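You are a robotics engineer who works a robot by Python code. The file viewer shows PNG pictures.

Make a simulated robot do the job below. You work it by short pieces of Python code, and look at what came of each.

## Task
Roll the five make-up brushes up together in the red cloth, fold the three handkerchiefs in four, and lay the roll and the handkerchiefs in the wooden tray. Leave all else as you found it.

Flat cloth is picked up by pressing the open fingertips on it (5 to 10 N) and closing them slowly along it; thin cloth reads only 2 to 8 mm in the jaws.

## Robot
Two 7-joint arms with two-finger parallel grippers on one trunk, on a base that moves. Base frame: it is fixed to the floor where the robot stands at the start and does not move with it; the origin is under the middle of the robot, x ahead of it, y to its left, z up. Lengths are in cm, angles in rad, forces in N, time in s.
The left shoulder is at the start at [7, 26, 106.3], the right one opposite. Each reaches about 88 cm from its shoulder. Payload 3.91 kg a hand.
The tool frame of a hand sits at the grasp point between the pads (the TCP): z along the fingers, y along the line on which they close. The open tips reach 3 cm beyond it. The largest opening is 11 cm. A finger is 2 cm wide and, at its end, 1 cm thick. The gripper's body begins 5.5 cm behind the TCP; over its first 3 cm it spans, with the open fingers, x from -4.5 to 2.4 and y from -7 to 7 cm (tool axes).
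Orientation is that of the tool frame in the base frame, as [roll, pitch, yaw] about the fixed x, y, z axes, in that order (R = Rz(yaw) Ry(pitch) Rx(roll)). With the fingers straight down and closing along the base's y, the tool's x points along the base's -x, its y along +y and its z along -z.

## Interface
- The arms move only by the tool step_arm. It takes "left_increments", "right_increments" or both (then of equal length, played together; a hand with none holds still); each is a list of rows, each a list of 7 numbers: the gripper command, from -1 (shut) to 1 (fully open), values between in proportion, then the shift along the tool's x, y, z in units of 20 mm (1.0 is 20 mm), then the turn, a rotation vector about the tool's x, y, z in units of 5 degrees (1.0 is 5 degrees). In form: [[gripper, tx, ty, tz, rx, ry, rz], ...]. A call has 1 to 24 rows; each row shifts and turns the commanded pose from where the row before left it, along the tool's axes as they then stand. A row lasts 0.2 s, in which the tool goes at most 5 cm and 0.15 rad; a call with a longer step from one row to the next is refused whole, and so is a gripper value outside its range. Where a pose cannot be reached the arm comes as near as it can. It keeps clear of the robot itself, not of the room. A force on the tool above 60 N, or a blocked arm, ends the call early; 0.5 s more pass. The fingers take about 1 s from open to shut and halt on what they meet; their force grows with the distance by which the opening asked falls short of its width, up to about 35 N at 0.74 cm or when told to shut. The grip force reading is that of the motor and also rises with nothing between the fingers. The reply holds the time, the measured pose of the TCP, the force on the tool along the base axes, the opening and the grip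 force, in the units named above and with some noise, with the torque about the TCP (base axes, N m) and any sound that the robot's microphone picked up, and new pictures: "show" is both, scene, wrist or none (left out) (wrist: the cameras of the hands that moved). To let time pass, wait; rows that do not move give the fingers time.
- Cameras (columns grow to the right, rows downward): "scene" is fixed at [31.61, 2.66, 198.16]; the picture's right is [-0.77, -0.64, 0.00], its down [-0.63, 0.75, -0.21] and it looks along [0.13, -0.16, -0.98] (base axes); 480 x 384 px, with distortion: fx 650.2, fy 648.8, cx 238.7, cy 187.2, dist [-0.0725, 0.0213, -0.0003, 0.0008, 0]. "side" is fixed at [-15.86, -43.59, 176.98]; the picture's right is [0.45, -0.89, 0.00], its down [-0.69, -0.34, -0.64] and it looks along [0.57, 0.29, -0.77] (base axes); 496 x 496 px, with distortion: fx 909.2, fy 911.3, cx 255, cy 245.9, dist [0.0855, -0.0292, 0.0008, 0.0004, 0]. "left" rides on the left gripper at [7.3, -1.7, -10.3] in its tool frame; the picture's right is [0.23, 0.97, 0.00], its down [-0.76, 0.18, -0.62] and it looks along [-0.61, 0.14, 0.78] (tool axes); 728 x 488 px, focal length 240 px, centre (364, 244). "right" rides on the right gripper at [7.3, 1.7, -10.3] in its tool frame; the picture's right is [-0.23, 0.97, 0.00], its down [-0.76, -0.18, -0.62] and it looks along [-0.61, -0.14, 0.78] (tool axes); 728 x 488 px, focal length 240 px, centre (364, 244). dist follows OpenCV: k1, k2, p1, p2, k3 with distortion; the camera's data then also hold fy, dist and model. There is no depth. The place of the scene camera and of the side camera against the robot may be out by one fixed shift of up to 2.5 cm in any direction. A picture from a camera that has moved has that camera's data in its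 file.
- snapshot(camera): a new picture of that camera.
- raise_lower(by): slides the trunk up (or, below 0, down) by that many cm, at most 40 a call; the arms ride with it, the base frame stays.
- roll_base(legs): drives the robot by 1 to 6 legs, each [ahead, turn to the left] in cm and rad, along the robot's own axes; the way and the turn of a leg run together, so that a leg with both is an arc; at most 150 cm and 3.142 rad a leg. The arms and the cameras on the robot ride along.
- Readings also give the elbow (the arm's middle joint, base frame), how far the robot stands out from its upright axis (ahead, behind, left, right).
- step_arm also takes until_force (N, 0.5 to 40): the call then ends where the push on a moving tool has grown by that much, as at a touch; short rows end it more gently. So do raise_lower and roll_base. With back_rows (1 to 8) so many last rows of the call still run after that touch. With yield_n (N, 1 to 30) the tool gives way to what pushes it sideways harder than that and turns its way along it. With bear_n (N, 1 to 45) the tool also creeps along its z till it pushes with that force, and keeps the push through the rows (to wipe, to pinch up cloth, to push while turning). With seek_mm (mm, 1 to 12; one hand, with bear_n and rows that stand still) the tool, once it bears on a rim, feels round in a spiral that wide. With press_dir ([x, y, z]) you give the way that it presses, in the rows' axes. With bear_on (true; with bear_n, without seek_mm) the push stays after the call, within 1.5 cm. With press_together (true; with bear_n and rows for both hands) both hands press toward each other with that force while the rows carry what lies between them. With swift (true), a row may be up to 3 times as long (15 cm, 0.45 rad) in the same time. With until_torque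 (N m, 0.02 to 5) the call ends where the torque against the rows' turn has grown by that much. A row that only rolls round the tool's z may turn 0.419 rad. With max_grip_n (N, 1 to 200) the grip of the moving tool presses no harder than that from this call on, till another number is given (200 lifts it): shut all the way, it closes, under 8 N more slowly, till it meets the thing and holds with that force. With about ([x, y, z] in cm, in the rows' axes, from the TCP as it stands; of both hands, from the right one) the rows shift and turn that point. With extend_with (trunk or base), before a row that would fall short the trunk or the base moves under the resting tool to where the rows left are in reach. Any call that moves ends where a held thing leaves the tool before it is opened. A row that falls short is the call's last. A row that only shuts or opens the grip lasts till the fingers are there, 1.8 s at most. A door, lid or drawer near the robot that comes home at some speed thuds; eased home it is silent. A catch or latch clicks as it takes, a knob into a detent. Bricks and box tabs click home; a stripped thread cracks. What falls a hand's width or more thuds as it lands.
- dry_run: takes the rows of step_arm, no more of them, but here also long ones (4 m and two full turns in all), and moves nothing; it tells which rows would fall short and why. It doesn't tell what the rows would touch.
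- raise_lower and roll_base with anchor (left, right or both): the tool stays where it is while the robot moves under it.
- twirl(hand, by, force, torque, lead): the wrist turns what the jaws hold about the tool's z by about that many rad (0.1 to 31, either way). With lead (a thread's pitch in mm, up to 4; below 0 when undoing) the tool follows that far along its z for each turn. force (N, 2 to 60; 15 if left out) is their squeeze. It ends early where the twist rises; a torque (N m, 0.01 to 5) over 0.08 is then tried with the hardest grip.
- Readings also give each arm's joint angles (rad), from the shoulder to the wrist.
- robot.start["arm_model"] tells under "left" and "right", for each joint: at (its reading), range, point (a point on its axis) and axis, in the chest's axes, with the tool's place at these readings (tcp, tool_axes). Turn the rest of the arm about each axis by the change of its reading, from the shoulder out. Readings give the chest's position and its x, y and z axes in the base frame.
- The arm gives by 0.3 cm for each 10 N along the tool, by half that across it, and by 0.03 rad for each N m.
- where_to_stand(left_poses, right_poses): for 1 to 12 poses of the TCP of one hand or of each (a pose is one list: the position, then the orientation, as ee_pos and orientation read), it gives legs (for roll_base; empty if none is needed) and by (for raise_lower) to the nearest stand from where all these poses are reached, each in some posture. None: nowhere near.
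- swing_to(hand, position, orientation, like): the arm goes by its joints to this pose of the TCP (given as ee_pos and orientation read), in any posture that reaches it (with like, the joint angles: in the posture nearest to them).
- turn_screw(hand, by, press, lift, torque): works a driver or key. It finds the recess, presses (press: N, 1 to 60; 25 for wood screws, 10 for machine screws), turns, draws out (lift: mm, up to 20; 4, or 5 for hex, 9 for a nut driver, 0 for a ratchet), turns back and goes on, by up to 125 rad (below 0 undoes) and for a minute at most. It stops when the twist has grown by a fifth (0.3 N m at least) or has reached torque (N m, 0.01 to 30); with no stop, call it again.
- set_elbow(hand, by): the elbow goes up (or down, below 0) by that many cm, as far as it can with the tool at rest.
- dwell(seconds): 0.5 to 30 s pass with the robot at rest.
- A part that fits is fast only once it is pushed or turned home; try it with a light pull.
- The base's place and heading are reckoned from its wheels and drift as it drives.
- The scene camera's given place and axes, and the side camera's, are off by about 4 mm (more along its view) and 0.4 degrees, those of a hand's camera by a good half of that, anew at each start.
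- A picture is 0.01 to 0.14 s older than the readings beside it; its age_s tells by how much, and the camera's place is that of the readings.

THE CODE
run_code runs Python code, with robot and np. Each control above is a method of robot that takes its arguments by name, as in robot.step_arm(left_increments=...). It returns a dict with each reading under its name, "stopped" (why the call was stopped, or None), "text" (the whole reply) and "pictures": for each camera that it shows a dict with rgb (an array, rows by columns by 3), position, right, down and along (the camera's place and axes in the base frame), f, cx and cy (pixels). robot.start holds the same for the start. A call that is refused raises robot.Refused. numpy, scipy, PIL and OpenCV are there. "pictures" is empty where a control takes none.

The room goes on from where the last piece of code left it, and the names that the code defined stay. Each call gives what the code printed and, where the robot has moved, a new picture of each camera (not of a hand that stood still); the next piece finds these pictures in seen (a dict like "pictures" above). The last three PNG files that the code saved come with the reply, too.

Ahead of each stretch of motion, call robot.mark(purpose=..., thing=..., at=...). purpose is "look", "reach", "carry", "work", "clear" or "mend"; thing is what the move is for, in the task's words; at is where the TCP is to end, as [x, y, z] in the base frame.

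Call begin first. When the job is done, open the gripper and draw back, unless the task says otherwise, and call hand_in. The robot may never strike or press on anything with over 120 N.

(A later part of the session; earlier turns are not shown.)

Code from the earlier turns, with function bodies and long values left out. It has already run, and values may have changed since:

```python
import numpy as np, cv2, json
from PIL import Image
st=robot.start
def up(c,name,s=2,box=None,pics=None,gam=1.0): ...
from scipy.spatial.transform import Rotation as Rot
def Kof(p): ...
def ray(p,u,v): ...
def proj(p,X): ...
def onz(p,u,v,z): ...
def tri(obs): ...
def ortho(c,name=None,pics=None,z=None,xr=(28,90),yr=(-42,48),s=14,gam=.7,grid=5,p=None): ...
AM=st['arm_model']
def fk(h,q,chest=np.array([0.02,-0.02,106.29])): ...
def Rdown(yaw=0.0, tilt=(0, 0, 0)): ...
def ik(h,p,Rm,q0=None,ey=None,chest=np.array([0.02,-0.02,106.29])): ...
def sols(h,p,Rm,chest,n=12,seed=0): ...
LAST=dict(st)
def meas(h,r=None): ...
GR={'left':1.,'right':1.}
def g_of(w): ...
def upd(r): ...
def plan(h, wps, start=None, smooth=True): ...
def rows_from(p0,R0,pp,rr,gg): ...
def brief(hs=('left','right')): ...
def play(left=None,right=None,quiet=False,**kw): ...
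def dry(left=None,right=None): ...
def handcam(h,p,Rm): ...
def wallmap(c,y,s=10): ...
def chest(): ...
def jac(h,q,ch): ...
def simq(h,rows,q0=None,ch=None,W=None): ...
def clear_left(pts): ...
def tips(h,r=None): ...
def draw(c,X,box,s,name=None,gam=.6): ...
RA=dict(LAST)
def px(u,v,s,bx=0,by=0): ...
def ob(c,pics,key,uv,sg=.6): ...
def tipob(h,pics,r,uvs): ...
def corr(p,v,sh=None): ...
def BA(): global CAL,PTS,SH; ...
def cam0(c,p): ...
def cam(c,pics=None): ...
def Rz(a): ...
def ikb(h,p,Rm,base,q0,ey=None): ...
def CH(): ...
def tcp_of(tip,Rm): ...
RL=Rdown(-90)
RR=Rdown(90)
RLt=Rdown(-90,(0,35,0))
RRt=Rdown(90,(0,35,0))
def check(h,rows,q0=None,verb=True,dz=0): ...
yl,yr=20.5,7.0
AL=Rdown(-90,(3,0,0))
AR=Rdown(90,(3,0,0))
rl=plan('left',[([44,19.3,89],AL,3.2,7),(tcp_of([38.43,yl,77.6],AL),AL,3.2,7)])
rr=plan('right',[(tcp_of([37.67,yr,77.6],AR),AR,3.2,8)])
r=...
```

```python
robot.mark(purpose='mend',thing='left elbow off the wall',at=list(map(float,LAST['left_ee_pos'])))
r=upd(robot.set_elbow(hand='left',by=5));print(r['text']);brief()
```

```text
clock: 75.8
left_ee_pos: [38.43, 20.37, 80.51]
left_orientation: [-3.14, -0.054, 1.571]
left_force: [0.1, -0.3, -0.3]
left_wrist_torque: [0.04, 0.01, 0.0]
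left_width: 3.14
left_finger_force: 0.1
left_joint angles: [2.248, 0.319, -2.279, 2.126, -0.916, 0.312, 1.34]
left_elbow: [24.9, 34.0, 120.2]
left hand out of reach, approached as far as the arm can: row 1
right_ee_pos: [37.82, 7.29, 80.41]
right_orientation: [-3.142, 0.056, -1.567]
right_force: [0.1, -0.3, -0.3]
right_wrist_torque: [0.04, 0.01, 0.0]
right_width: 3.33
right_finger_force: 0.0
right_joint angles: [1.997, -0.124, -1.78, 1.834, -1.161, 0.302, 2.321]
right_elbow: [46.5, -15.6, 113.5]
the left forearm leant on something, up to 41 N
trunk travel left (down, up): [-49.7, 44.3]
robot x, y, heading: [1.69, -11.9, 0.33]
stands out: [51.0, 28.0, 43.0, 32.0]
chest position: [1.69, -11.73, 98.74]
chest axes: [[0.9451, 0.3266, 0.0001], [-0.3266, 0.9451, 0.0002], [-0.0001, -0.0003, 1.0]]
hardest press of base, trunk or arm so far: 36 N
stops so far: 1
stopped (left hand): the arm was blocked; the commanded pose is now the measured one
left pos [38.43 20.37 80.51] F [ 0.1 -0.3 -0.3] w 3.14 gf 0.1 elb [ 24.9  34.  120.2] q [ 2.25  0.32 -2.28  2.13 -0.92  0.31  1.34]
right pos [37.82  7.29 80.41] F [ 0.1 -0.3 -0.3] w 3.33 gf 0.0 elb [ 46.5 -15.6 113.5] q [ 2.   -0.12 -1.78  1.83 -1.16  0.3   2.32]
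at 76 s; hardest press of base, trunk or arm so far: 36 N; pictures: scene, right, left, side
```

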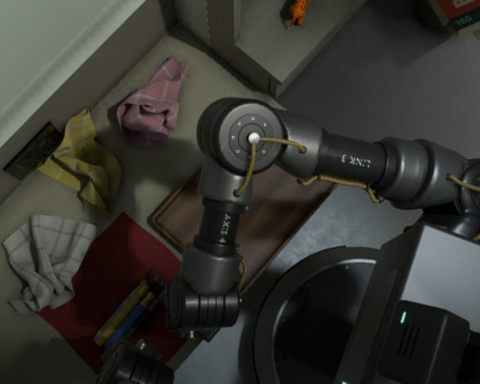

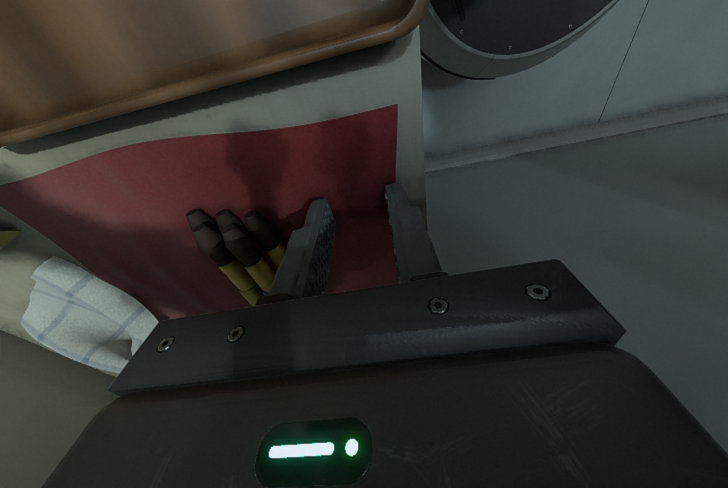

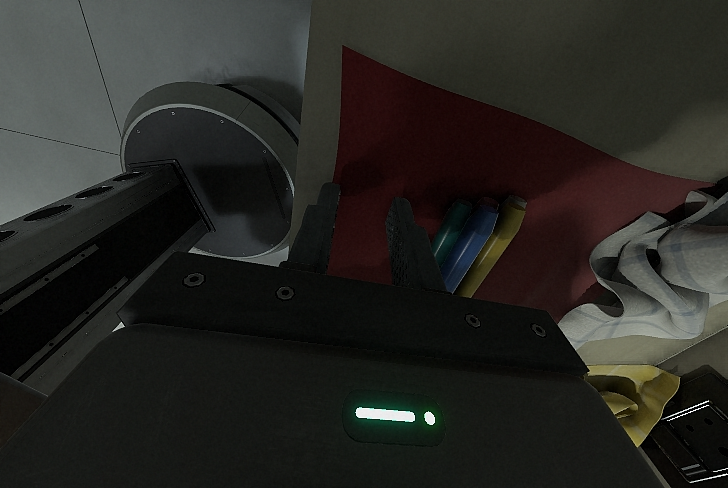

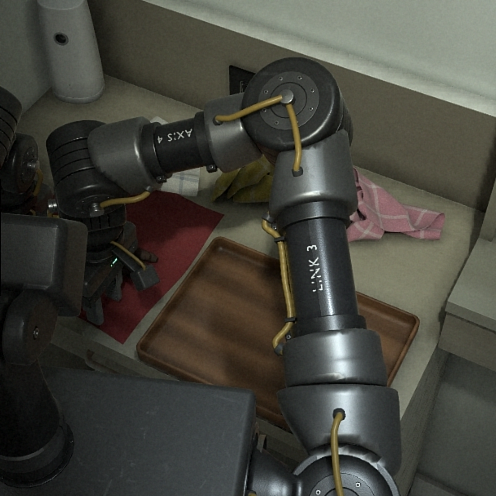

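```python
c,A=CH()
PL_=fk('left',LAST['left_joint angles'],np.zeros(3))[2]@A.T+c;PR_=fk('right',LAST['right_joint angles'],np.zeros(3))[2]@A.T+c
print(PL_[3:],PR_[3:])
p,Rm=meas('right')
rr=plan('right',[(p+[0,5,0],None,None,10)],smooth=False);dry(right=rr)
p,Rm=meas('left')
rl2=plan('left',[(p+[0,-5,0],None,None,10)],smooth=False);dry(left=rl2)
q0=[2.40,-0.16,-2.52,1.12,-0.9,1.17,1.29]
o=simq('left',rl,q0,np.zeros(3))
for q,pts,e in o: print(q,pts[3]@A.T+c)
print(robot.dwell(seconds=0.5)['text'][-700:])
```

```text
[[ 24.84  34.   120.16]
 [ 36.12  18.41 106.81]
 [ 38.43  19.35  99.47]
 [ 38.42  19.63  93.98]] [[ 46.5  -15.61 113.54]
 [ 36.13   4.25 106.74]
 [ 37.82   6.25  99.44]
 [ 37.82   6.55  93.95]]
dry: every row is in reach
dry: every row is in reach
[ 2.41 -0.14 -2.51  1.17 -0.89  1.14  1.26] [ 27.39  17.06 124.74]
[ 2.42 -0.09 -2.47  1.27 -0.88  1.06  1.26] [ 26.57  18.7  125.41]
[ 2.44 -0.02 -2.43  1.41 -0.87  0.96  1.26] [ 25.56  20.93 126.02]
[ 2.45  0.04 -2.4   1.56 -0.85  0.86  1.27] [ 24.54  23.23 126.37]
[ 2.45  0.1  -2.39  1.69 -0.83  0.77  1.27] [ 23.69  25.24 126.46]
[ 2.45  0.14 -2.39  1.8  -0.81  0.69  1.27] [ 23.1   26.76 126.36]
[ 2.44  0.17 -2.4   1.87 -0.8   0.63  1.25] [ 22.88  27.66 126.16]
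[ 2.43  0.19 -2.4   1.93 -0.79  0.57  1.28] [ 22.93  28.47 125.73]
[ 2.41  0.21 -2.4   1.98 -0.78  0.52  1.3 ] [ 23.1   29.22 125.19]
[ 2.39  0.22 -2.41  2.03 -0.77  0.46  1.33] [ 23.39  29.88 124.58]
[ 2.37  0.23 -2.42  2.07 -0.76  0.41  1.34] [ 23.73  30.41 123.95]
[ 2.35  0.24 -2.42  2.1  -0.75  0.37  1.36] [ 24.07  30.8  123.38]
[ 2.34  0.24 -2.43  2.12 -0.75  0.34  1.37] [ 24.32  31.05 122.97]
[ 2.33  0.24 -2.43  2.13 -0.75  0.33  1.37] [ 24.42  31.13 122.81]
6, -0.918, 0.312, 1.34]
left_elbow: [24.8, 34.0, 120.1]
right_ee_pos: [37.83, 7.3, 80.4]
right_orientation: [3.142, 0.056, -1.569]
right_force: [0.1, -0.3, -0.6]
right_mean force: [0.04, -0.3, -0.51]
right_wrist_torque: [0.06, 0.0, 0.0]
right_width: 3.33
right_finger_force: 0.0
right_joint angles: [1.997, -0.124, -1.78, 1.836, -1.161, 0.302, 2.321]
right_elbow: [46.5, -15.6, 113.5]
trunk travel left (down, up): [-49.7, 44.3]
robot x, y, heading: [1.68, -11.9, 0.328]
stands out: [51.0, 28.0, 43.0, 32.0]
chest position: [1.69, -11.7, 98.73]
chest axes: [[0.9453, 0.3263, -0.0001], [-0.3263, 0.9453, -0.0001], [0.0001, 0.0001, 1.0]]
hardest press of base, trunk or arm so far: 36 N
stops so far: 1
at 76 s; hardest press of base, trunk or arm so far: 36 N; pictures: scene, side
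```

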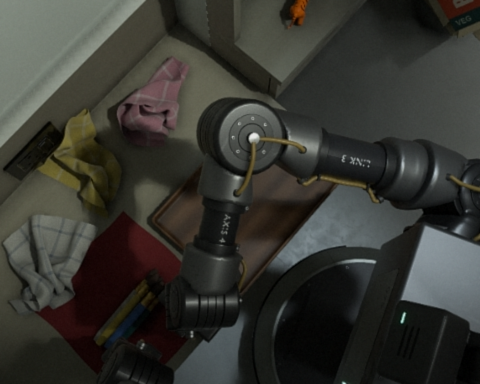

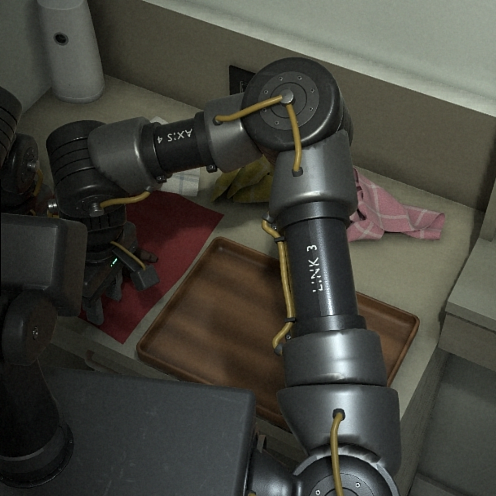

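```python
p,Rm=meas('left')
dry(left=plan('left',[(p+[0,-12,0],None,None,12)],smooth=False))
p,Rm=meas('right')
dry(right=plan('right',[(p+[0,12,0],None,None,12)],smooth=False))
for yl_,ln in((20.5,3),(20.5,8),(19.5,6),(19,3),(20.5,12),(18.5,6)):
    A1=Rdown(-90,(ln,0,0))
    rows=plan('left',[(tcp_of([38.4,yl_,76.3],A1),A1,3.2,4)])
    print(yl_,ln,end=' ');check('left',rows)
```

```text
dry: left hand would fall short: row 6, 7, 8, 9, 10, 11, 12 (row 6: the arm would meet the other arm; short by 1.0 cm and 0.0 rad; the last pose is in reach with the trunk moved by 30.0 cm; with extend_with the robot looks for a place from which the rows are in reach)
dry: right hand would fall short: row 6, 7, 8, 9, 10, 11, 12 (row 6: the arm would meet the other arm; short by 1.0 cm and 0.0 rad; no clear posture reaches the last pose from here; it does with the base 20.0 cm ahead and 0.0 to the left and the trunk moved by -30.0; it does with the tool turned by [0.367, 0.367, 0.017] rad about the base axes; with extend_with the robot looks for a place from which the rows are in reach)
20.5 3 left: end elbow [ 25.43  34.09 119.35] q [ 2.22  0.32 -2.29  2.13 -0.91  0.28  1.34] err 0.00 elbow ymax/xmax 34.1/25.4 gaps wall/dryer [0.41 5.13]
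20.5 8 left: end elbow [ 26.62  31.63 119.95] q [ 2.23  0.24 -2.29  2.13 -0.95  0.27  1.39] err 0.00 elbow ymax/xmax 33.4/26.6 gaps wall/dryer [1.07 5.55]
19.5 6 left: end elbow [ 26.57  31.92 119.79] q [ 2.22  0.25 -2.27  2.13 -0.93  0.27  1.4 ] err 0.00 elbow ymax/xmax 33.5/26.6 gaps wall/dryer [0.97 5.53]
19 3 left: end elbow [ 26.09  33.06 119.44] q [ 2.22  0.28 -2.27  2.13 -0.9   0.28  1.39] err 0.00 elbow ymax/xmax 33.8/26.1 gaps wall/dryer [0.68 5.46]
20.5 12 left: end elbow [ 27.53  29.56 120.29] q [ 2.23  0.18 -2.29  2.13 -0.98  0.26  1.43] err 0.00 elbow ymax/xmax 33.0/27.5 gaps wall/dryer [1.55 5.69]
18.5 6 left: end elbow [ 26.97  31.19 119.84] q [ 2.22  0.23 -2.26  2.14 -0.93  0.27  1.43] err 0.00 elbow ymax/xmax 33.4/27.0 gaps wall/dryer [1.11 5.59]
at 76 s; hardest press of base, trunk or arm so far: 36 N; pictures: scene, side
```

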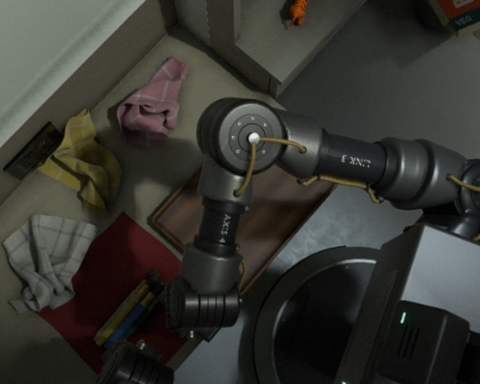

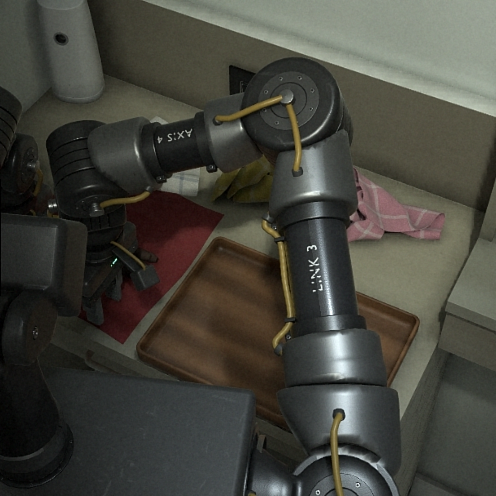

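```python
robot.mark(purpose='reach',thing='near edge of the red cloth',at=[37.4,5.1,79.4])
yl,yr=20.0,5.4
AL=Rdown(-90,(8,0,0));AR=Rdown(90,(9,0,0))
rl=plan('left',[(tcp_of([38.32,yl,76.95],AL),AL,None,6)])
rr=plan('right',[(tcp_of([37.35,yr,76.95],AR),AR,None,4)])
check('left',rl);check('right',rr)
r=play(rl,rr);print([l for l in r['text'].split('\n') if 'leant' in l or 'reach' in l])
```

```text
left: end elbow [ 26.44  31.28 120.44] q [ 2.24  0.24 -2.28  2.14 -0.95  0.28  1.41] err 0.00 elbow ymax/xmax 33.6/26.4 gaps wall/dryer [0.92 5.57]
right: end elbow [ 48.64 -18.97 112.88] q [ 1.97 -0.02 -1.76  2.01 -1.11  0.16  2.4 ] err 0.00 elbow ymax/xmax -16.4/48.6
left pos [38.33 19.57 79.91] F [-0.1 -0.3  0. ] w 3.14 gf 0.1 elb [ 26.7  32.2 119.4] q [ 2.21  0.26 -2.22  2.14 -1.02  0.27  1.41]
right pos [37.21  4.45 80.01] F [ 0.  -0.4 -0.1] w 3.33 gf 0.0 elb [ 48.8 -19.4 112.9] q [ 1.97 -0.01 -1.75  2.04 -1.11  0.15  2.41]
[]
at 79 s; hardest press of base, trunk or arm so far: 36 N; pictures: scene, right, left, side
```

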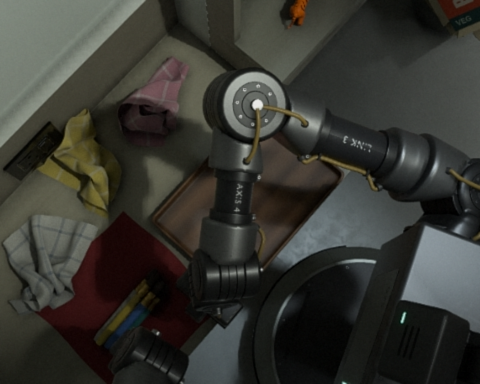

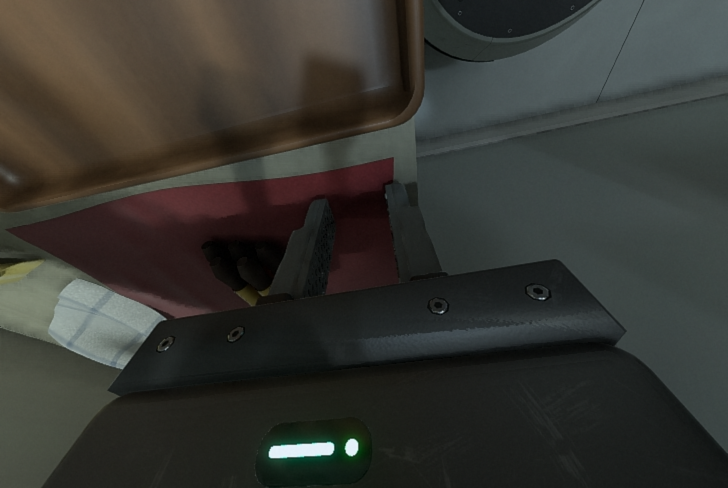

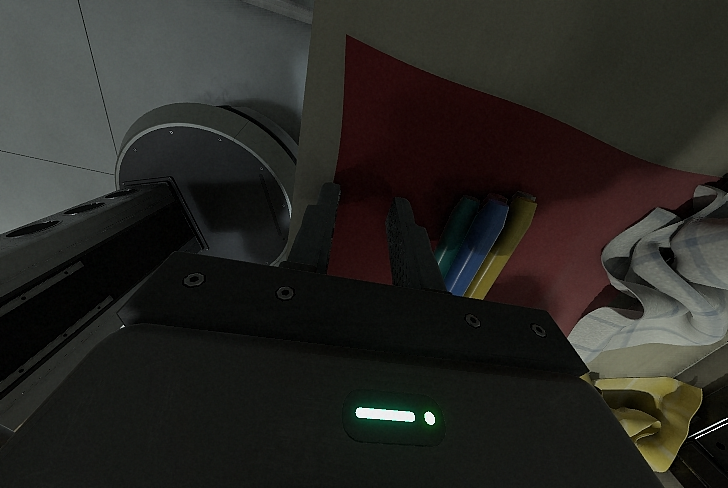

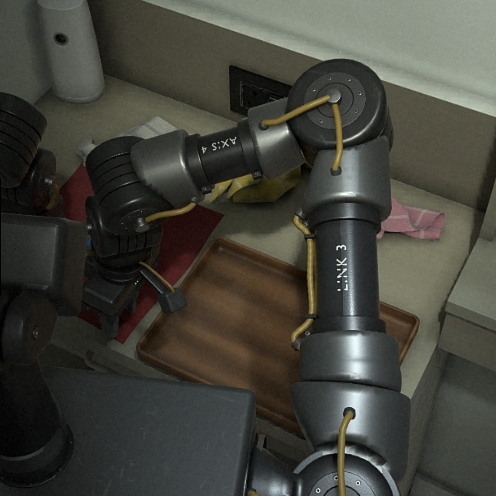

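```python
D=[('right',st['right_joint angles'],[1.941,1.194,-1.859,2.349,-0.309,0.443,2.325],12),
('right',[1.941,1.194,-1.859,2.349,-0.309,0.443,2.325],RA['right_joint angles'],14),
('left',st['left_joint angles'],RA['left_joint angles'],14),
('right',RA['right_joint angles'],[1.977,0.291,-2.213,1.972,-0.956,0.169,1.616],7),
('right',[1.977,0.291,-2.213,1.972,-0.956,0.169,1.616],[2.03,0.3,-2.2,1.99,-0.96,0.22,1.63],14),
('right',[1.87,-0.33,-1.85,1.33,-1.26,0.36,1.67],[1.9,0.38,-1.9,2.32,-1.22,0.1,1.92],11),
('right',[1.9,0.38,-1.9,2.32,-1.22,0.1,1.92],[1.85,0.37,-1.94,2.3,-1.2,0.02,1.9],4),
('right',[1.91,-0.3,-1.85,1.44,-1.24,0.37,1.75],[2.03,-0.12,-1.76,1.88,-1.19,0.36,2.37],6),
('right',[2.03,-0.12,-1.76,1.88,-1.19,0.36,2.37],[1.997,-0.124,-1.78,1.836,-1.161,0.302,2.321],14),
('left',[2.395,-0.155,-2.519,1.126,-0.894,1.169,1.29],[2.2,0.35,-2.19,2.12,-1.01,0.3,1.33],14),
('left',[2.248,0.319,-2.279,2.126,-0.916,0.312,1.34],LAST['left_joint angles'],6)]
Z=np.zeros(3)
for h,qa,qb,n in D:
    pa,Ra,_=fk(h,qa,Z);pb,Rb,_=fk(h,qb,Z)
    rows=plan(h,[(pb,Rb,None,n)],start=(pa,Ra))
    q=simq(h,rows,qa,Z)[-1][0]
    print(h,n,np.array(qb),'diff',np.array(qb)-q)
```

```text
right 12 [ 1.94  1.19 -1.86  2.35 -0.31  0.44  2.33] diff [ 0.03 -0.   -0.04 -0.    0.02 -0.   -0.  ]
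right 14 [ 2.09  0.31 -2.16  2.   -1.    0.29  1.64] diff [ 0.01 -0.   -0.01  0.    0.01  0.    0.  ]
left 14 [ 2.4  -0.16 -2.52  1.12 -0.89  1.18  1.29] diff [-0.01  0.    0.01 -0.01 -0.03 -0.   -0.02]
right 7 [ 1.98  0.29 -2.21  1.97 -0.96  0.17  1.62] diff [ 0. -0. -0.  0.  0.  0.  0.]
right 14 [ 2.03  0.3  -2.2   1.99 -0.96  0.22  1.63] diff [ 0.01 -0.   -0.01  0.    0.01  0.    0.  ]
right 11 [ 1.9   0.38 -1.9   2.32 -1.22  0.1   1.92] diff [ 0.04 -0.01 -0.06 -0.    0.06 -0.   -0.  ]
right 4 [ 1.85  0.37 -1.94  2.3  -1.2   0.02  1.9 ] diff [ 0.01 -0.   -0.01  0.    0.01  0.    0.  ]
right 6 [ 2.03 -0.12 -1.76  1.88 -1.19  0.36  2.37] diff [ 0.09 -0.01 -0.1   0.02  0.14  0.04  0.03]
right 14 [ 2.   -0.12 -1.78  1.84 -1.16  0.3   2.32] diff [-0.  0.  0. -0. -0. -0. -0.]
left 14 [ 2.2   0.35 -2.19  2.12 -1.01  0.3   1.33] diff [-0.12  0.1   0.22 -0.01 -0.24 -0.02 -0.03]
left 6 [ 2.21  0.26 -2.22  2.14 -1.02  0.27  1.41] diff [-0.03  0.03  0.06 -0.   -0.07 -0.01 -0.01]
at 79 s; hardest press of base, trunk or arm so far: 36 N; pictures: none, as the robot has not moved
```

```python
BK,BM=0.15,0.35
def simq(h,rows,q0=None,ch=None,k=None,mg=None):
    k=BK if k is None else k;mg=BM if mg is None else mg
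    q=np.array(LAST[h+'_joint angles'] if q0 is None else q0,float);ch=np.zeros(3)
    rg=np.array(AM[h]['range']);p,Rm,_=fk(h,q,ch);out=[]
    for row in rows:
        p1=p+Rm@(np.array(row[1:4])*2);R1=Rm@Rot.from_rotvec(np.radians(np.array(row[4:])*5)).as_matrix()
        for j,u in enumerate((.5,1,1)):
            pt=p+(p1-p)*u;Rt=Rm@Rot.from_rotvec(np.radians(np.array(row[4:])*5*u)).as_matrix()
            a,B,pts,J=jac(h,q,ch);e=np.r_[(pt-a)/100,Rot.from_matrix(Rt@B.T).as_rotvec()]
            push=(np.maximum(0,rg[:,0]+mg-q)-np.maximum(0,q-rg[:,1]+mg))*(k/2 if j<2 else 0)
            w=np.ones(7)
            for it in range(3):
                pw=push*(w>1e-5)
                dq=pw+w*(J.T@np.linalg.solve((J*w)@J.T+1e-6*np.eye(6),e-J@pw))
                bad=((q+dq<rg[:,0])|(q+dq>rg[:,1]))&(w>1e-5)
                if not bad.any():break
                w[bad]=1e-6
            dq=dq*min(1,0.3/max(1e-9,np.abs(dq).max()))
            q=np.clip(q+dq,rg[:,0],rg[:,1])
        p,Rm=p1,R1;a,B,pts=fk(h,q,ch);out.append((q.copy(),pts,np.linalg.norm(a-p)))
    return out
DR=[]
for h,qa,qb,n in D:
    pa,Ra,_=fk(h,qa,Z);pb,Rb,_=fk(h,qb,Z);DR.append((h,qa,qb,plan(h,[(pb,Rb,None,n)],start=(pa,Ra))))
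for mg in(0.25,0.3,0.35,0.4,0.45):
    for k in(0.15,0.3,0.6,1.2):
        d=np.array([(np.array(qb)-simq(h,rows,qa,k=k,mg=mg)[-1][0])[2] for h,qa,qb,rows in DR]);print(mg,k,d,np.sqrt((d**2).mean()).round(3))
```

```text
0.25 0.15 [-0.03 -0.01  0.01 -0.   -0.01 -0.03 -0.01 -0.09  0.    0.18  0.06] 0.065
0.25 0.3 [-0.01 -0.01  0.01 -0.   -0.01 -0.02 -0.01 -0.07  0.    0.17  0.06] 0.058
0.25 0.6 [ 0.   -0.01  0.   -0.   -0.01 -0.   -0.01 -0.05  0.    0.15  0.06] 0.051
0.25 1.2 [ 0.04 -0.01 -0.02 -0.   -0.01 -0.   -0.01 -0.03  0.    0.12  0.06] 0.043
0.3 0.15 [-0.02 -0.01  0.01 -0.   -0.01 -0.01 -0.   -0.07  0.01  0.16  0.05] 0.056
0.3 0.3 [-0.   -0.01  0.01 -0.   -0.01  0.02  0.01 -0.05  0.01  0.13  0.05] 0.046
0.3 0.6 [ 0.03 -0.01 -0.01 -0.   -0.01  0.04  0.02 -0.03  0.01  0.1   0.05] 0.04
0.3 1.2 [ 0.07 -0.01 -0.04 -0.   -0.01  0.05  0.03 -0.    0.    0.08  0.05] 0.042
0.35 0.15 [-0.01 -0.01  0.01 -0.   -0.01  0.02  0.01 -0.06  0.03  0.14  0.04] 0.049
0.35 0.3 [ 0.01 -0.01  0.01 -0.   -0.01  0.06  0.03 -0.03  0.03  0.09  0.03] 0.038
0.35 0.6 [ 0.05 -0.01 -0.02 -0.   -0.01  0.09  0.05  0.    0.03  0.06  0.01] 0.041
0.35 1.2 [ 0.11 -0.01 -0.07 -0.   -0.01  0.1   0.07  0.03  0.03  0.03  0.  ] 0.056
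0.4 0.15 [-0.   -0.01  0.01 -0.01 -0.03  0.04  0.02 -0.05  0.05  0.11  0.03] 0.044
0.4 0.3 [ 0.03 -0.01  0.   -0.01 -0.04  0.1   0.05 -0.01  0.06  0.05  0.01] 0.043
0.4 0.6 [ 0.08 -0.01 -0.04 -0.02 -0.04  0.13  0.08  0.03  0.06  0.01 -0.02] 0.06
0.4 1.2 [ 0.15 -0.01 -0.07 -0.03 -0.05  0.14  0.12  0.06  0.06 -0.01 -0.05] 0.082
0.45 0.15 [ 0.01 -0.01  0.01 -0.02 -0.06  0.07  0.03 -0.04  0.07  0.09  0.01] 0.046
0.45 0.3 [ 0.05 -0.01 -0.   -0.04 -0.07  0.13  0.07  0.    0.08  0.02 -0.02] 0.059
0.45 0.6 [ 0.11 -0.02 -0.04 -0.06 -0.07  0.18  0.11  0.05  0.09 -0.02 -0.04] 0.086
0.45 1.2 [ 0.14 -0.02 -0.06 -0.07 -0.07  0.19  0.16  0.09  0.09 -0.03 -0.05] 0.101
at 79 s; hardest press of base, trunk or arm so far: 36 N; pictures: none, as the robot has not moved
```

```python
BK=0.6;BM=np.array([.35,.27,.40,.25,.27,.35,.4])
def pinch(hs,n_press=5,n_close=9,force=6,grip=25,show='wrist',shift=None):
    a={}
    for h in hs:
        g0=GR[h];rows=[[g0,0,0,0,0,0,0] for _ in range(n_press)]
        s=(shift or {}).get(h,0.)   # total shift along tool y (cm) while closing
        rows+=[[float(g0+(-1-g0)*(i+1)/n_close),0,s/2/n_close,0,0,0,0] for i in range(n_close)]+[[-1,0,0,0,0,0,0]]*2
        a[h]=rows
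    return play(a.get('left'),a.get('right'),bear_n=force,max_grip_n=grip,show=show)
def notes(r): 
    ks=('leant','reach','short','stopped','sound','left the','slip','heard','thud')
    x=[l for l in r['text'].split('\n') if any(k in l for k in ks)]
    if x: print(x)
robot.mark(purpose='work',thing='red cloth (pinch the near edge)',at=[37.2,4.5,79.3])
r=pinch(('left','right'));notes(r);print(r['text'][-500:])
a=draw(cam('left',r['pictures']),None,(230,20,560,300),2.4,gam=.45);b=draw(cam('right',r['pictures']),None,(170,20,500,300),2.4,gam=.45)
Image.fromarray(np.hstack([a,b])).save('a.png')
```

```text
STOPPED: stopped in row 13 (right hand): the held thing left the tool; the commanded pose is now the measured one
left pos [38.35 19.71 79.24] F [ 0.  -0.1  0.6] w 0.26 gf 0.1 elb [ 26.9  32.6 118.8] q [ 2.19  0.27 -2.22  2.13 -1.02  0.26  1.4 ]
right pos [37.24  4.71 79.26] F [0.3 0.1 0.4] w 0.4 gf 0.2 elb [ 48.9 -19.  112.3] q [ 1.95 -0.02 -1.76  2.03 -1.12  0.13  2.41]
['stopped in row 13 (right hand): the held thing left the tool; the commanded pose is now the measured one']
 of: [4.363, -1.571]
right joints allow a turn about the tool's z of: [0.524, -5.411]
trunk travel left (down, up): [-49.8, 44.2]
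robot x, y, heading: [1.68, -11.9, 0.328]
stands out: [51.0, 28.0, 41.0, 32.0]
chest position: [1.68, -11.71, 98.74]
chest axes: [[0.9453, 0.3263, 0.0], [-0.3263, 0.9453, -0.0001], [0.0, 0.0001, 1.0]]
hardest press of base, trunk or arm so far: 36 N
stops so far: 1
stopped in row 13 (right hand): the held thing left the tool; the commanded pose is now the measured one
at 84 s; hardest press of base, trunk or arm so far: 36 N; pictures: scene, right, left, side, a.png
```

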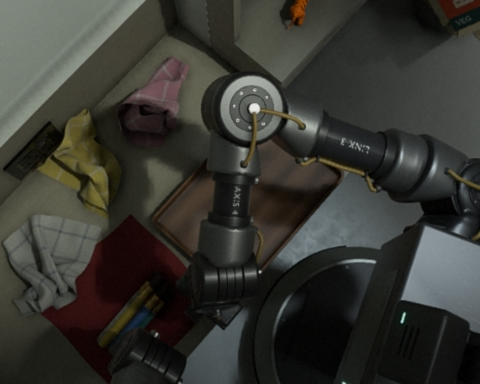

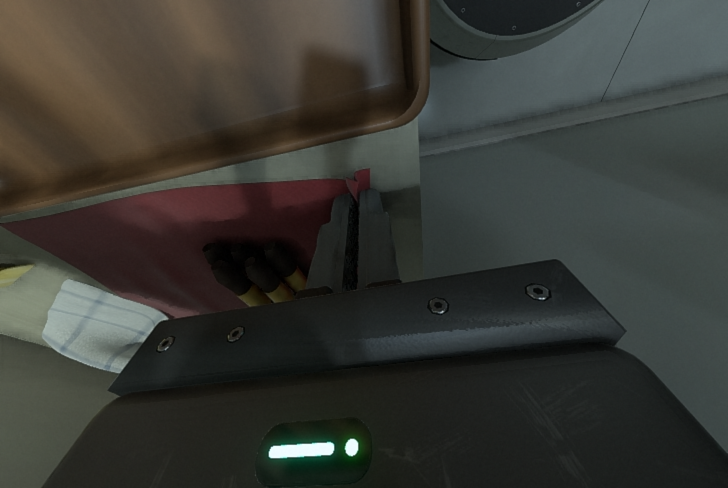

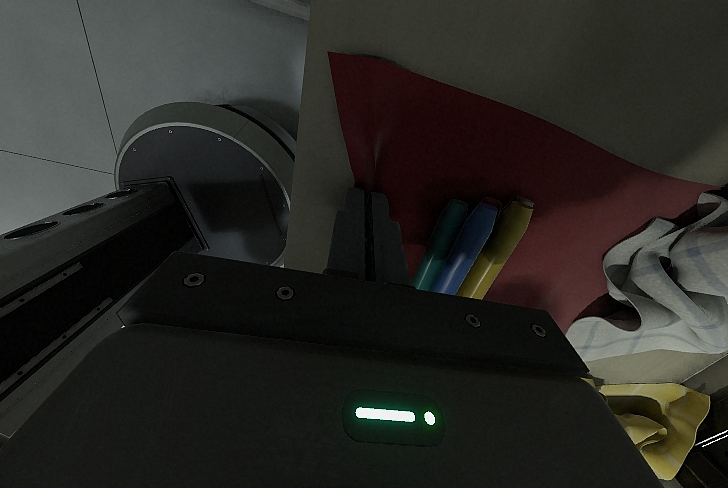

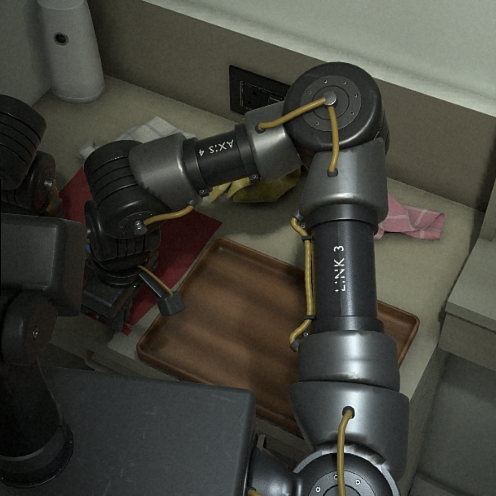

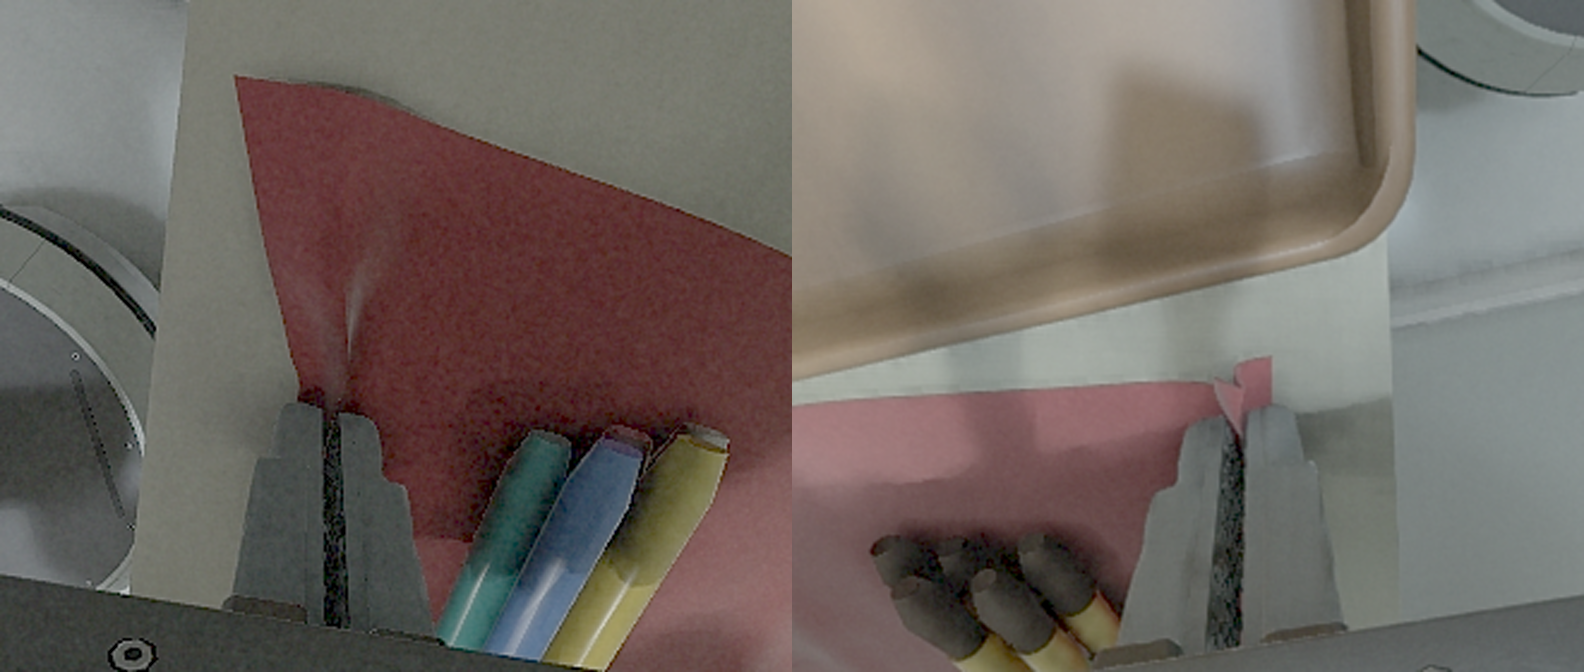

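```python
r=play([[-1,0,0,0,0,0,0]]*3,[[-1,0,0,0,0,0,0]]*3,max_grip_n=25,show='wrist');notes(r)
def hands(r,name='a.png',s=2.4,gam=.45):
    ims=[]
    if 'left' in r['pictures']: ims.append(draw(cam('left',r['pictures']),None,(200,0,560,300),s,gam=gam))
    if 'right' in r['pictures']: ims.append(draw(cam('right',r['pictures']),None,(170,0,530,300),s,gam=gam))
    Image.fromarray(np.hstack(ims)).save(name)
hands(r)
```

```text
left pos [38.33 19.7  79.22] F [0.2 0.4 3. ] w 0.17 gf 21.5 elb [ 27.   32.6 118.8] q [ 2.19  0.27 -2.22  2.13 -1.02  0.26  1.4 ]
right pos [37.23  4.72 79.26] F [ 0.7 -0.4  1.9] w 0.2 gf 21.7 elb [ 48.9 -19.  112.3] q [ 1.95 -0.02 -1.76  2.03 -1.12  0.13  2.41]
at 85 s; hardest press of base, trunk or arm so far: 36 N; pictures: scene, side, a.png
```

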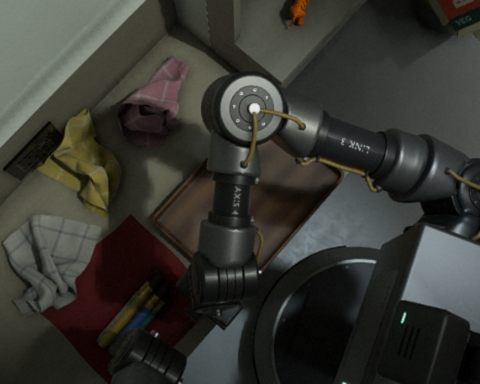

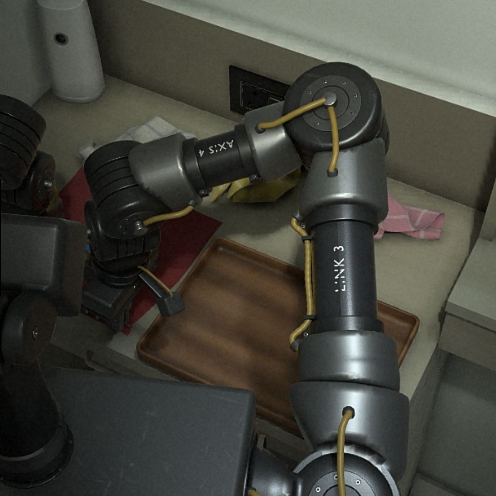

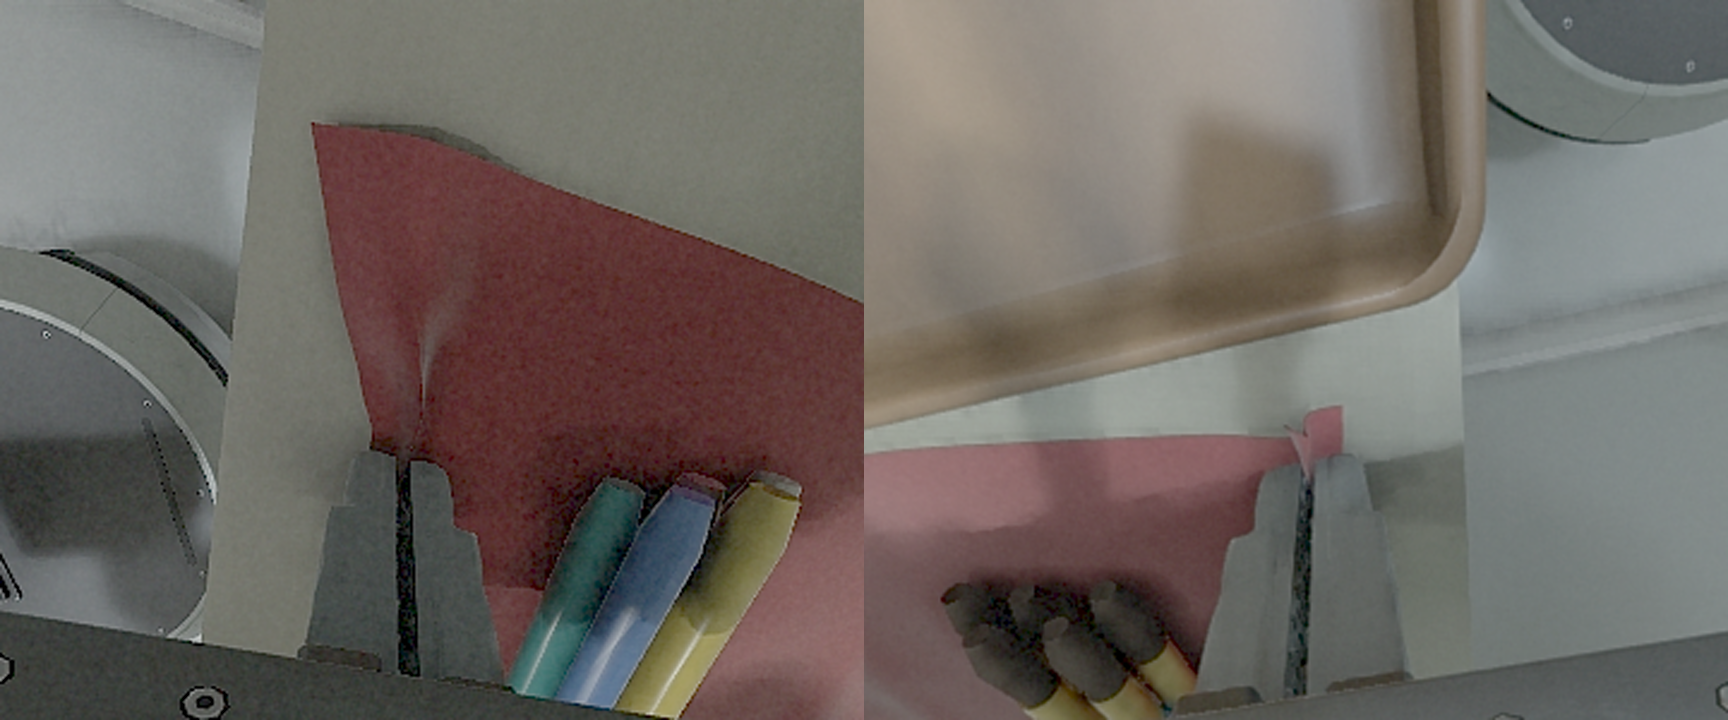

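```python
def tip(h):
    p,Rm=meas(h);return p+3*Rm[:,2]
tl,tr=tip('left'),tip('right');print(tl,tr)
AL=Rdown(-90,(12,0,0));AR=Rdown(90,(12,0,0))
robot.mark(purpose='work',thing='red cloth (roll the near edge over the brushes)',at=[33,4.6,80])
rl=plan('left',[(tcp_of(tl+[-.3,0,.6],AL),AL,0,3),(tcp_of(tl+[-4.4,0,.8],AL),AL,0,8)])
rr=plan('right',[(tcp_of(tr+[-.3,0,.6],AR),AR,0,3),(tcp_of(tr+[-4.4,0,.8],AR),AR,0,8)])
check('left',rl);check('right',rr)
if 'every row' in dry(rl,rr):
    r=play(rl,rr,show='wrist');notes(r);hands(r)
    a=ortho('right',None,r['pictures'],z=77.1,xr=(30,66),yr=(-2,16),s=26,grid=2,gam=.5)
    b=ortho('left',None,r['pictures'],z=77.1,xr=(30,66),yr=(13,32),s=26,grid=2,gam=.5)
    Image.fromarray(np.hstack([b,a])).save('b.png')
```

```text
[38.33 20.1  76.25] [37.25  5.21 76.3 ]
left: end elbow [ 26.55  32.02 119.75] q [ 2.21  0.26 -2.16  2.31 -1.09  0.22  1.56] err 0.00 elbow ymax/xmax 32.1/27.6 gaps wall/dryer [2.44 5.94]
right: end elbow [ 47.9  -17.63 113.02] q [ 1.97 -0.06 -1.7   2.15 -1.11  0.08  2.57] err 0.00 elbow ymax/xmax -17.6/49.3
dry: every row is in reach
left pos [33.97 19.52 79.97] F [ 0.1 -0.9 -0.2] w 0.17 gf 21.6 elb [ 26.4  31.6 120.3] q [ 2.23  0.25 -2.19  2.3  -1.06  0.23  1.55]
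right pos [32.86  4.57 80.  ] F [ 0.5  0.9 -0.5] w 0.2 gf 20.9 elb [ 48.  -17.7 112.8] q [ 1.96 -0.06 -1.7   2.15 -1.11  0.07  2.57]
at 88 s; hardest press of base, trunk or arm so far: 36 N; pictures: scene, right, left, side, a.png, b.png
```

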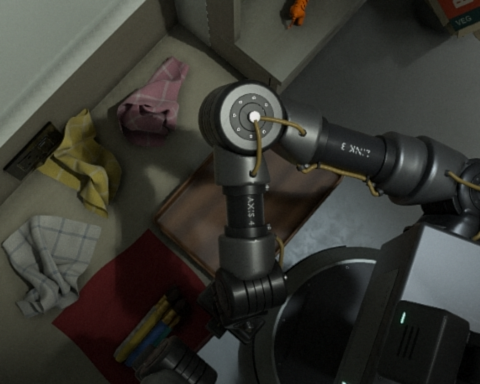

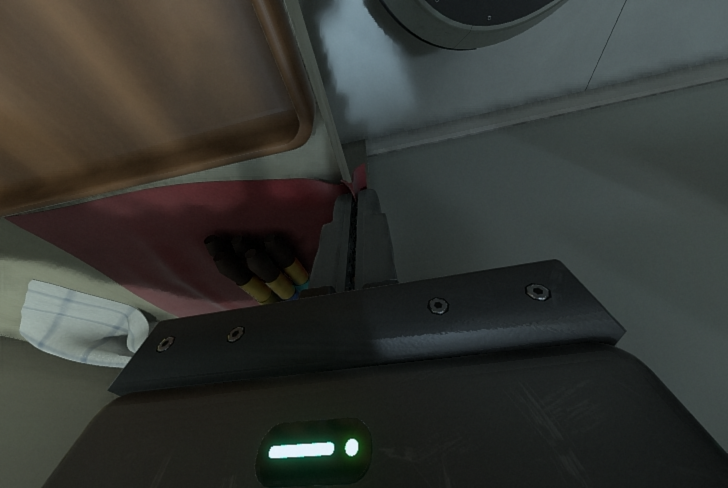

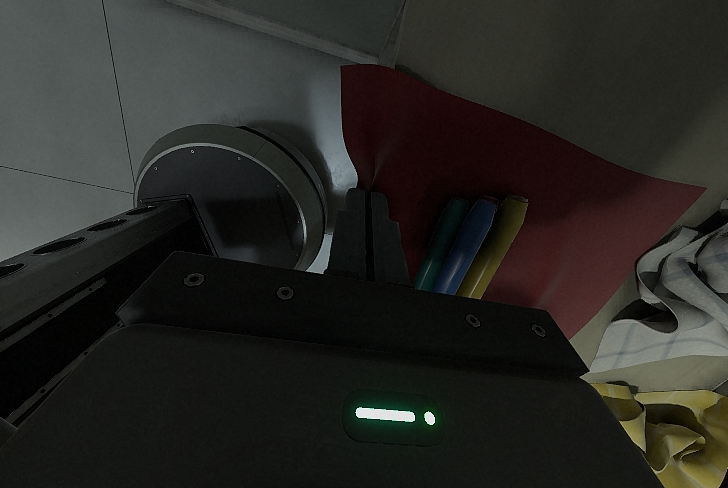

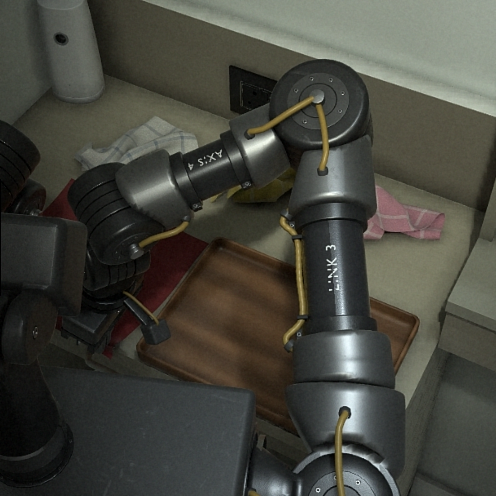

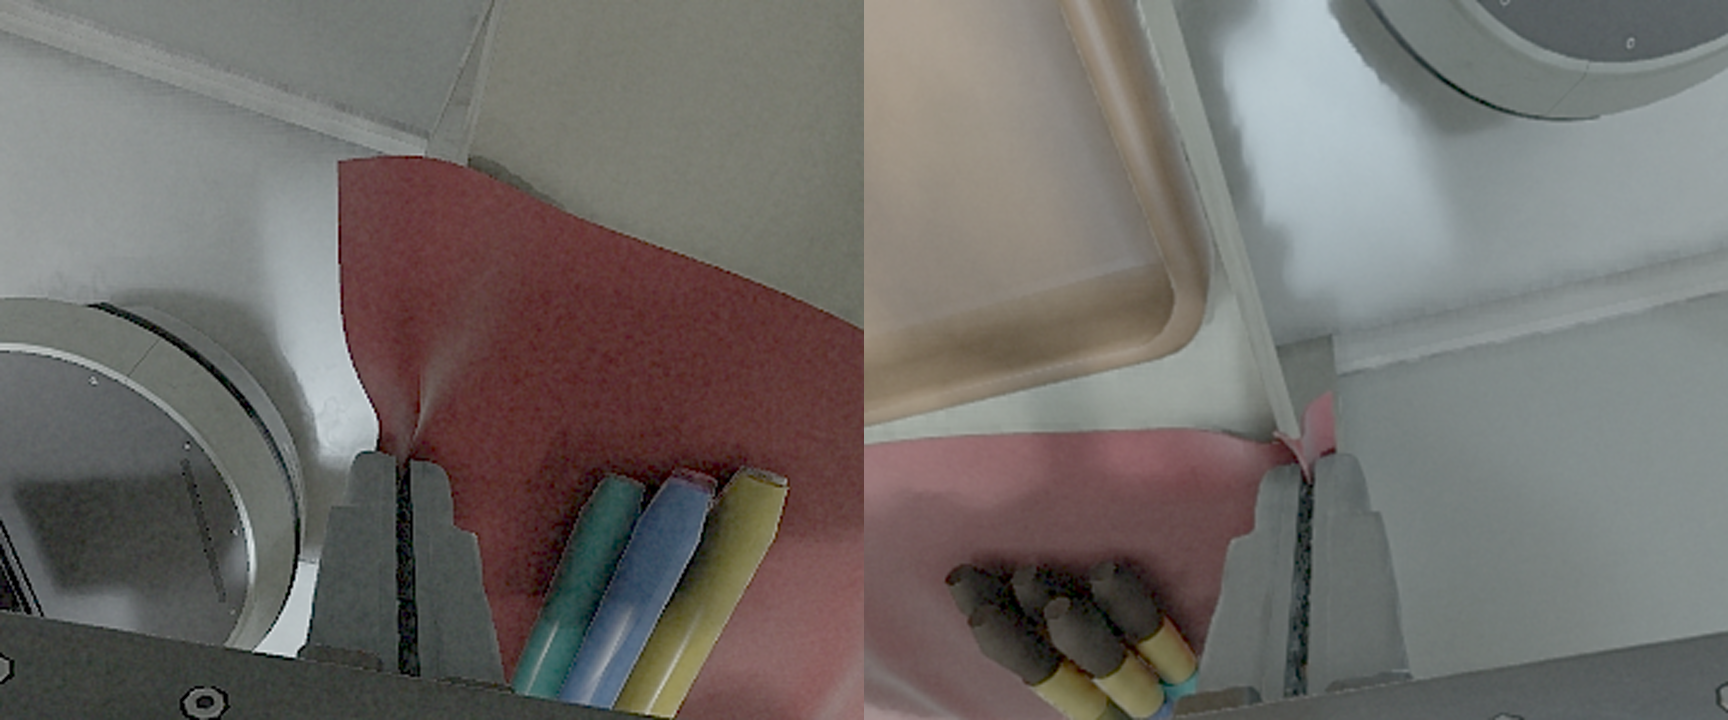

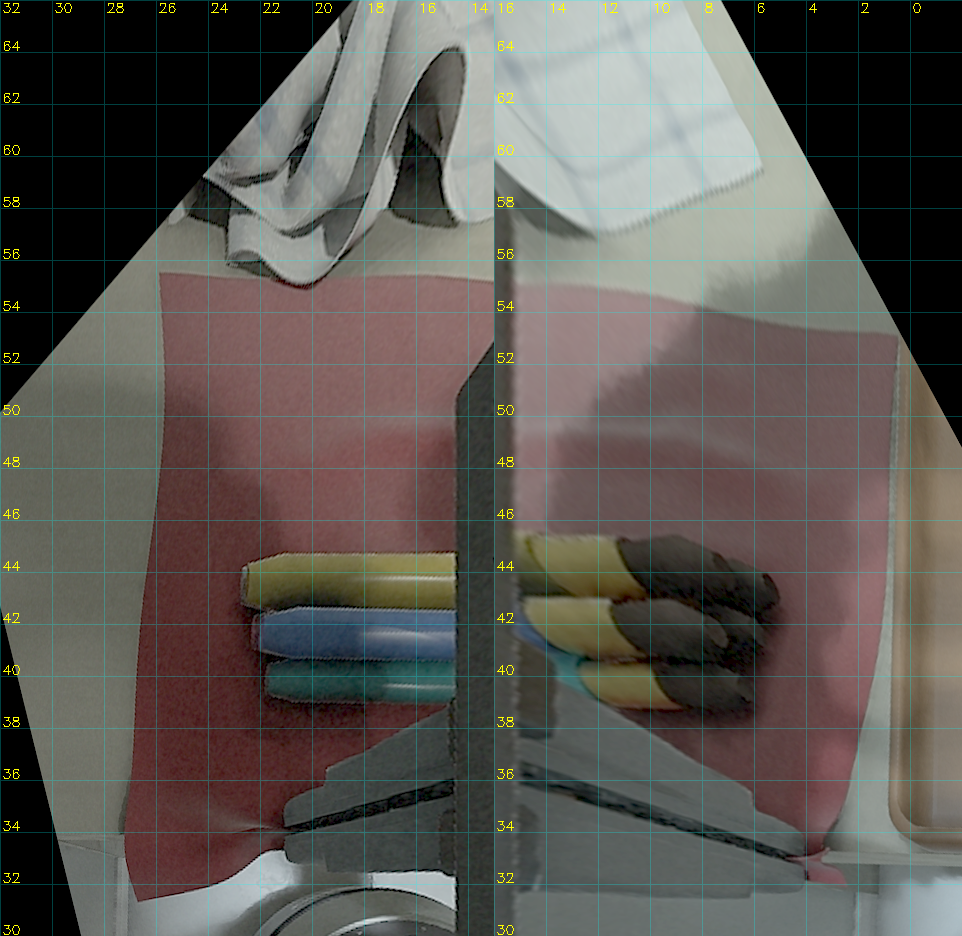

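```python
def Rty(yaw,lean,ty): return Rot.from_euler('y',ty,degrees=True).as_matrix()@Rdown(yaw,(lean,0,0))
tl,tr=tip('left'),tip('right')
def arc(yaw,y,Bx,pts):
    return [(tcp_of([Bx+dx,y,76.25+dz],Rty(yaw,ln,ty)),Rty(yaw,ln,ty),0,n) for dx,dz,ln,ty,n in pts]
rl=plan('left',arc(-90,tl[1],39.8,[(-4.0,3.5,11,6,4),(-0.9,4.9,10,16,4),(1.3,4.4,9,25,3),(2.3,3.9,8,30,3)]))
rr=plan('right',arc(90,tr[1]+.1,39.4,[(-4.5,3.9,11,6,4),(-0.9,5.5,10,16,4),(1.7,4.7,9,25,3),(2.9,3.9,8,30,3)]))
check('left',rl);check('right',rr)
if 'every row' in dry(rl,rr):
    robot.mark(purpose='work',thing='red cloth (roll the near edge over the brushes)',at=[43.8,4.9,82.7])
    r=play(rl,rr,show='wrist');notes(r);hands(r)
```

```text
left: end elbow [ 33.2   21.17 115.79] q [ 2.1  -0.09 -2.44  1.4  -1.35  1.02  0.69] err 0.00 elbow ymax/xmax 31.7/33.2 gaps wall/dryer [2.75 4.52]
right: end elbow [ 51.9  -23.81 108.99] q [ 1.86  0.13 -1.78  1.56 -1.08  0.75  1.97] err 0.00 elbow ymax/xmax -18.2/51.9
dry: every row is in reach
left pos [43.56 19.59 82.68] F [-0.1 -0.1 -0.3] w 0.17 gf 21.4 elb [ 32.8  20.4 116.8] q [ 2.14 -0.1  -2.5   1.44 -1.23  1.05  0.76]
right pos [43.81  4.81 82.7 ] F [ 0.2 -0.2 -0.7] w 0.2 gf 21.9 elb [ 51.9 -23.9 109.1] q [ 1.86  0.13 -1.78  1.57 -1.07  0.75  1.97]
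at 91 s; hardest press of base, trunk or arm so far: 36 N; pictures: scene, right, left, side, a.png
```

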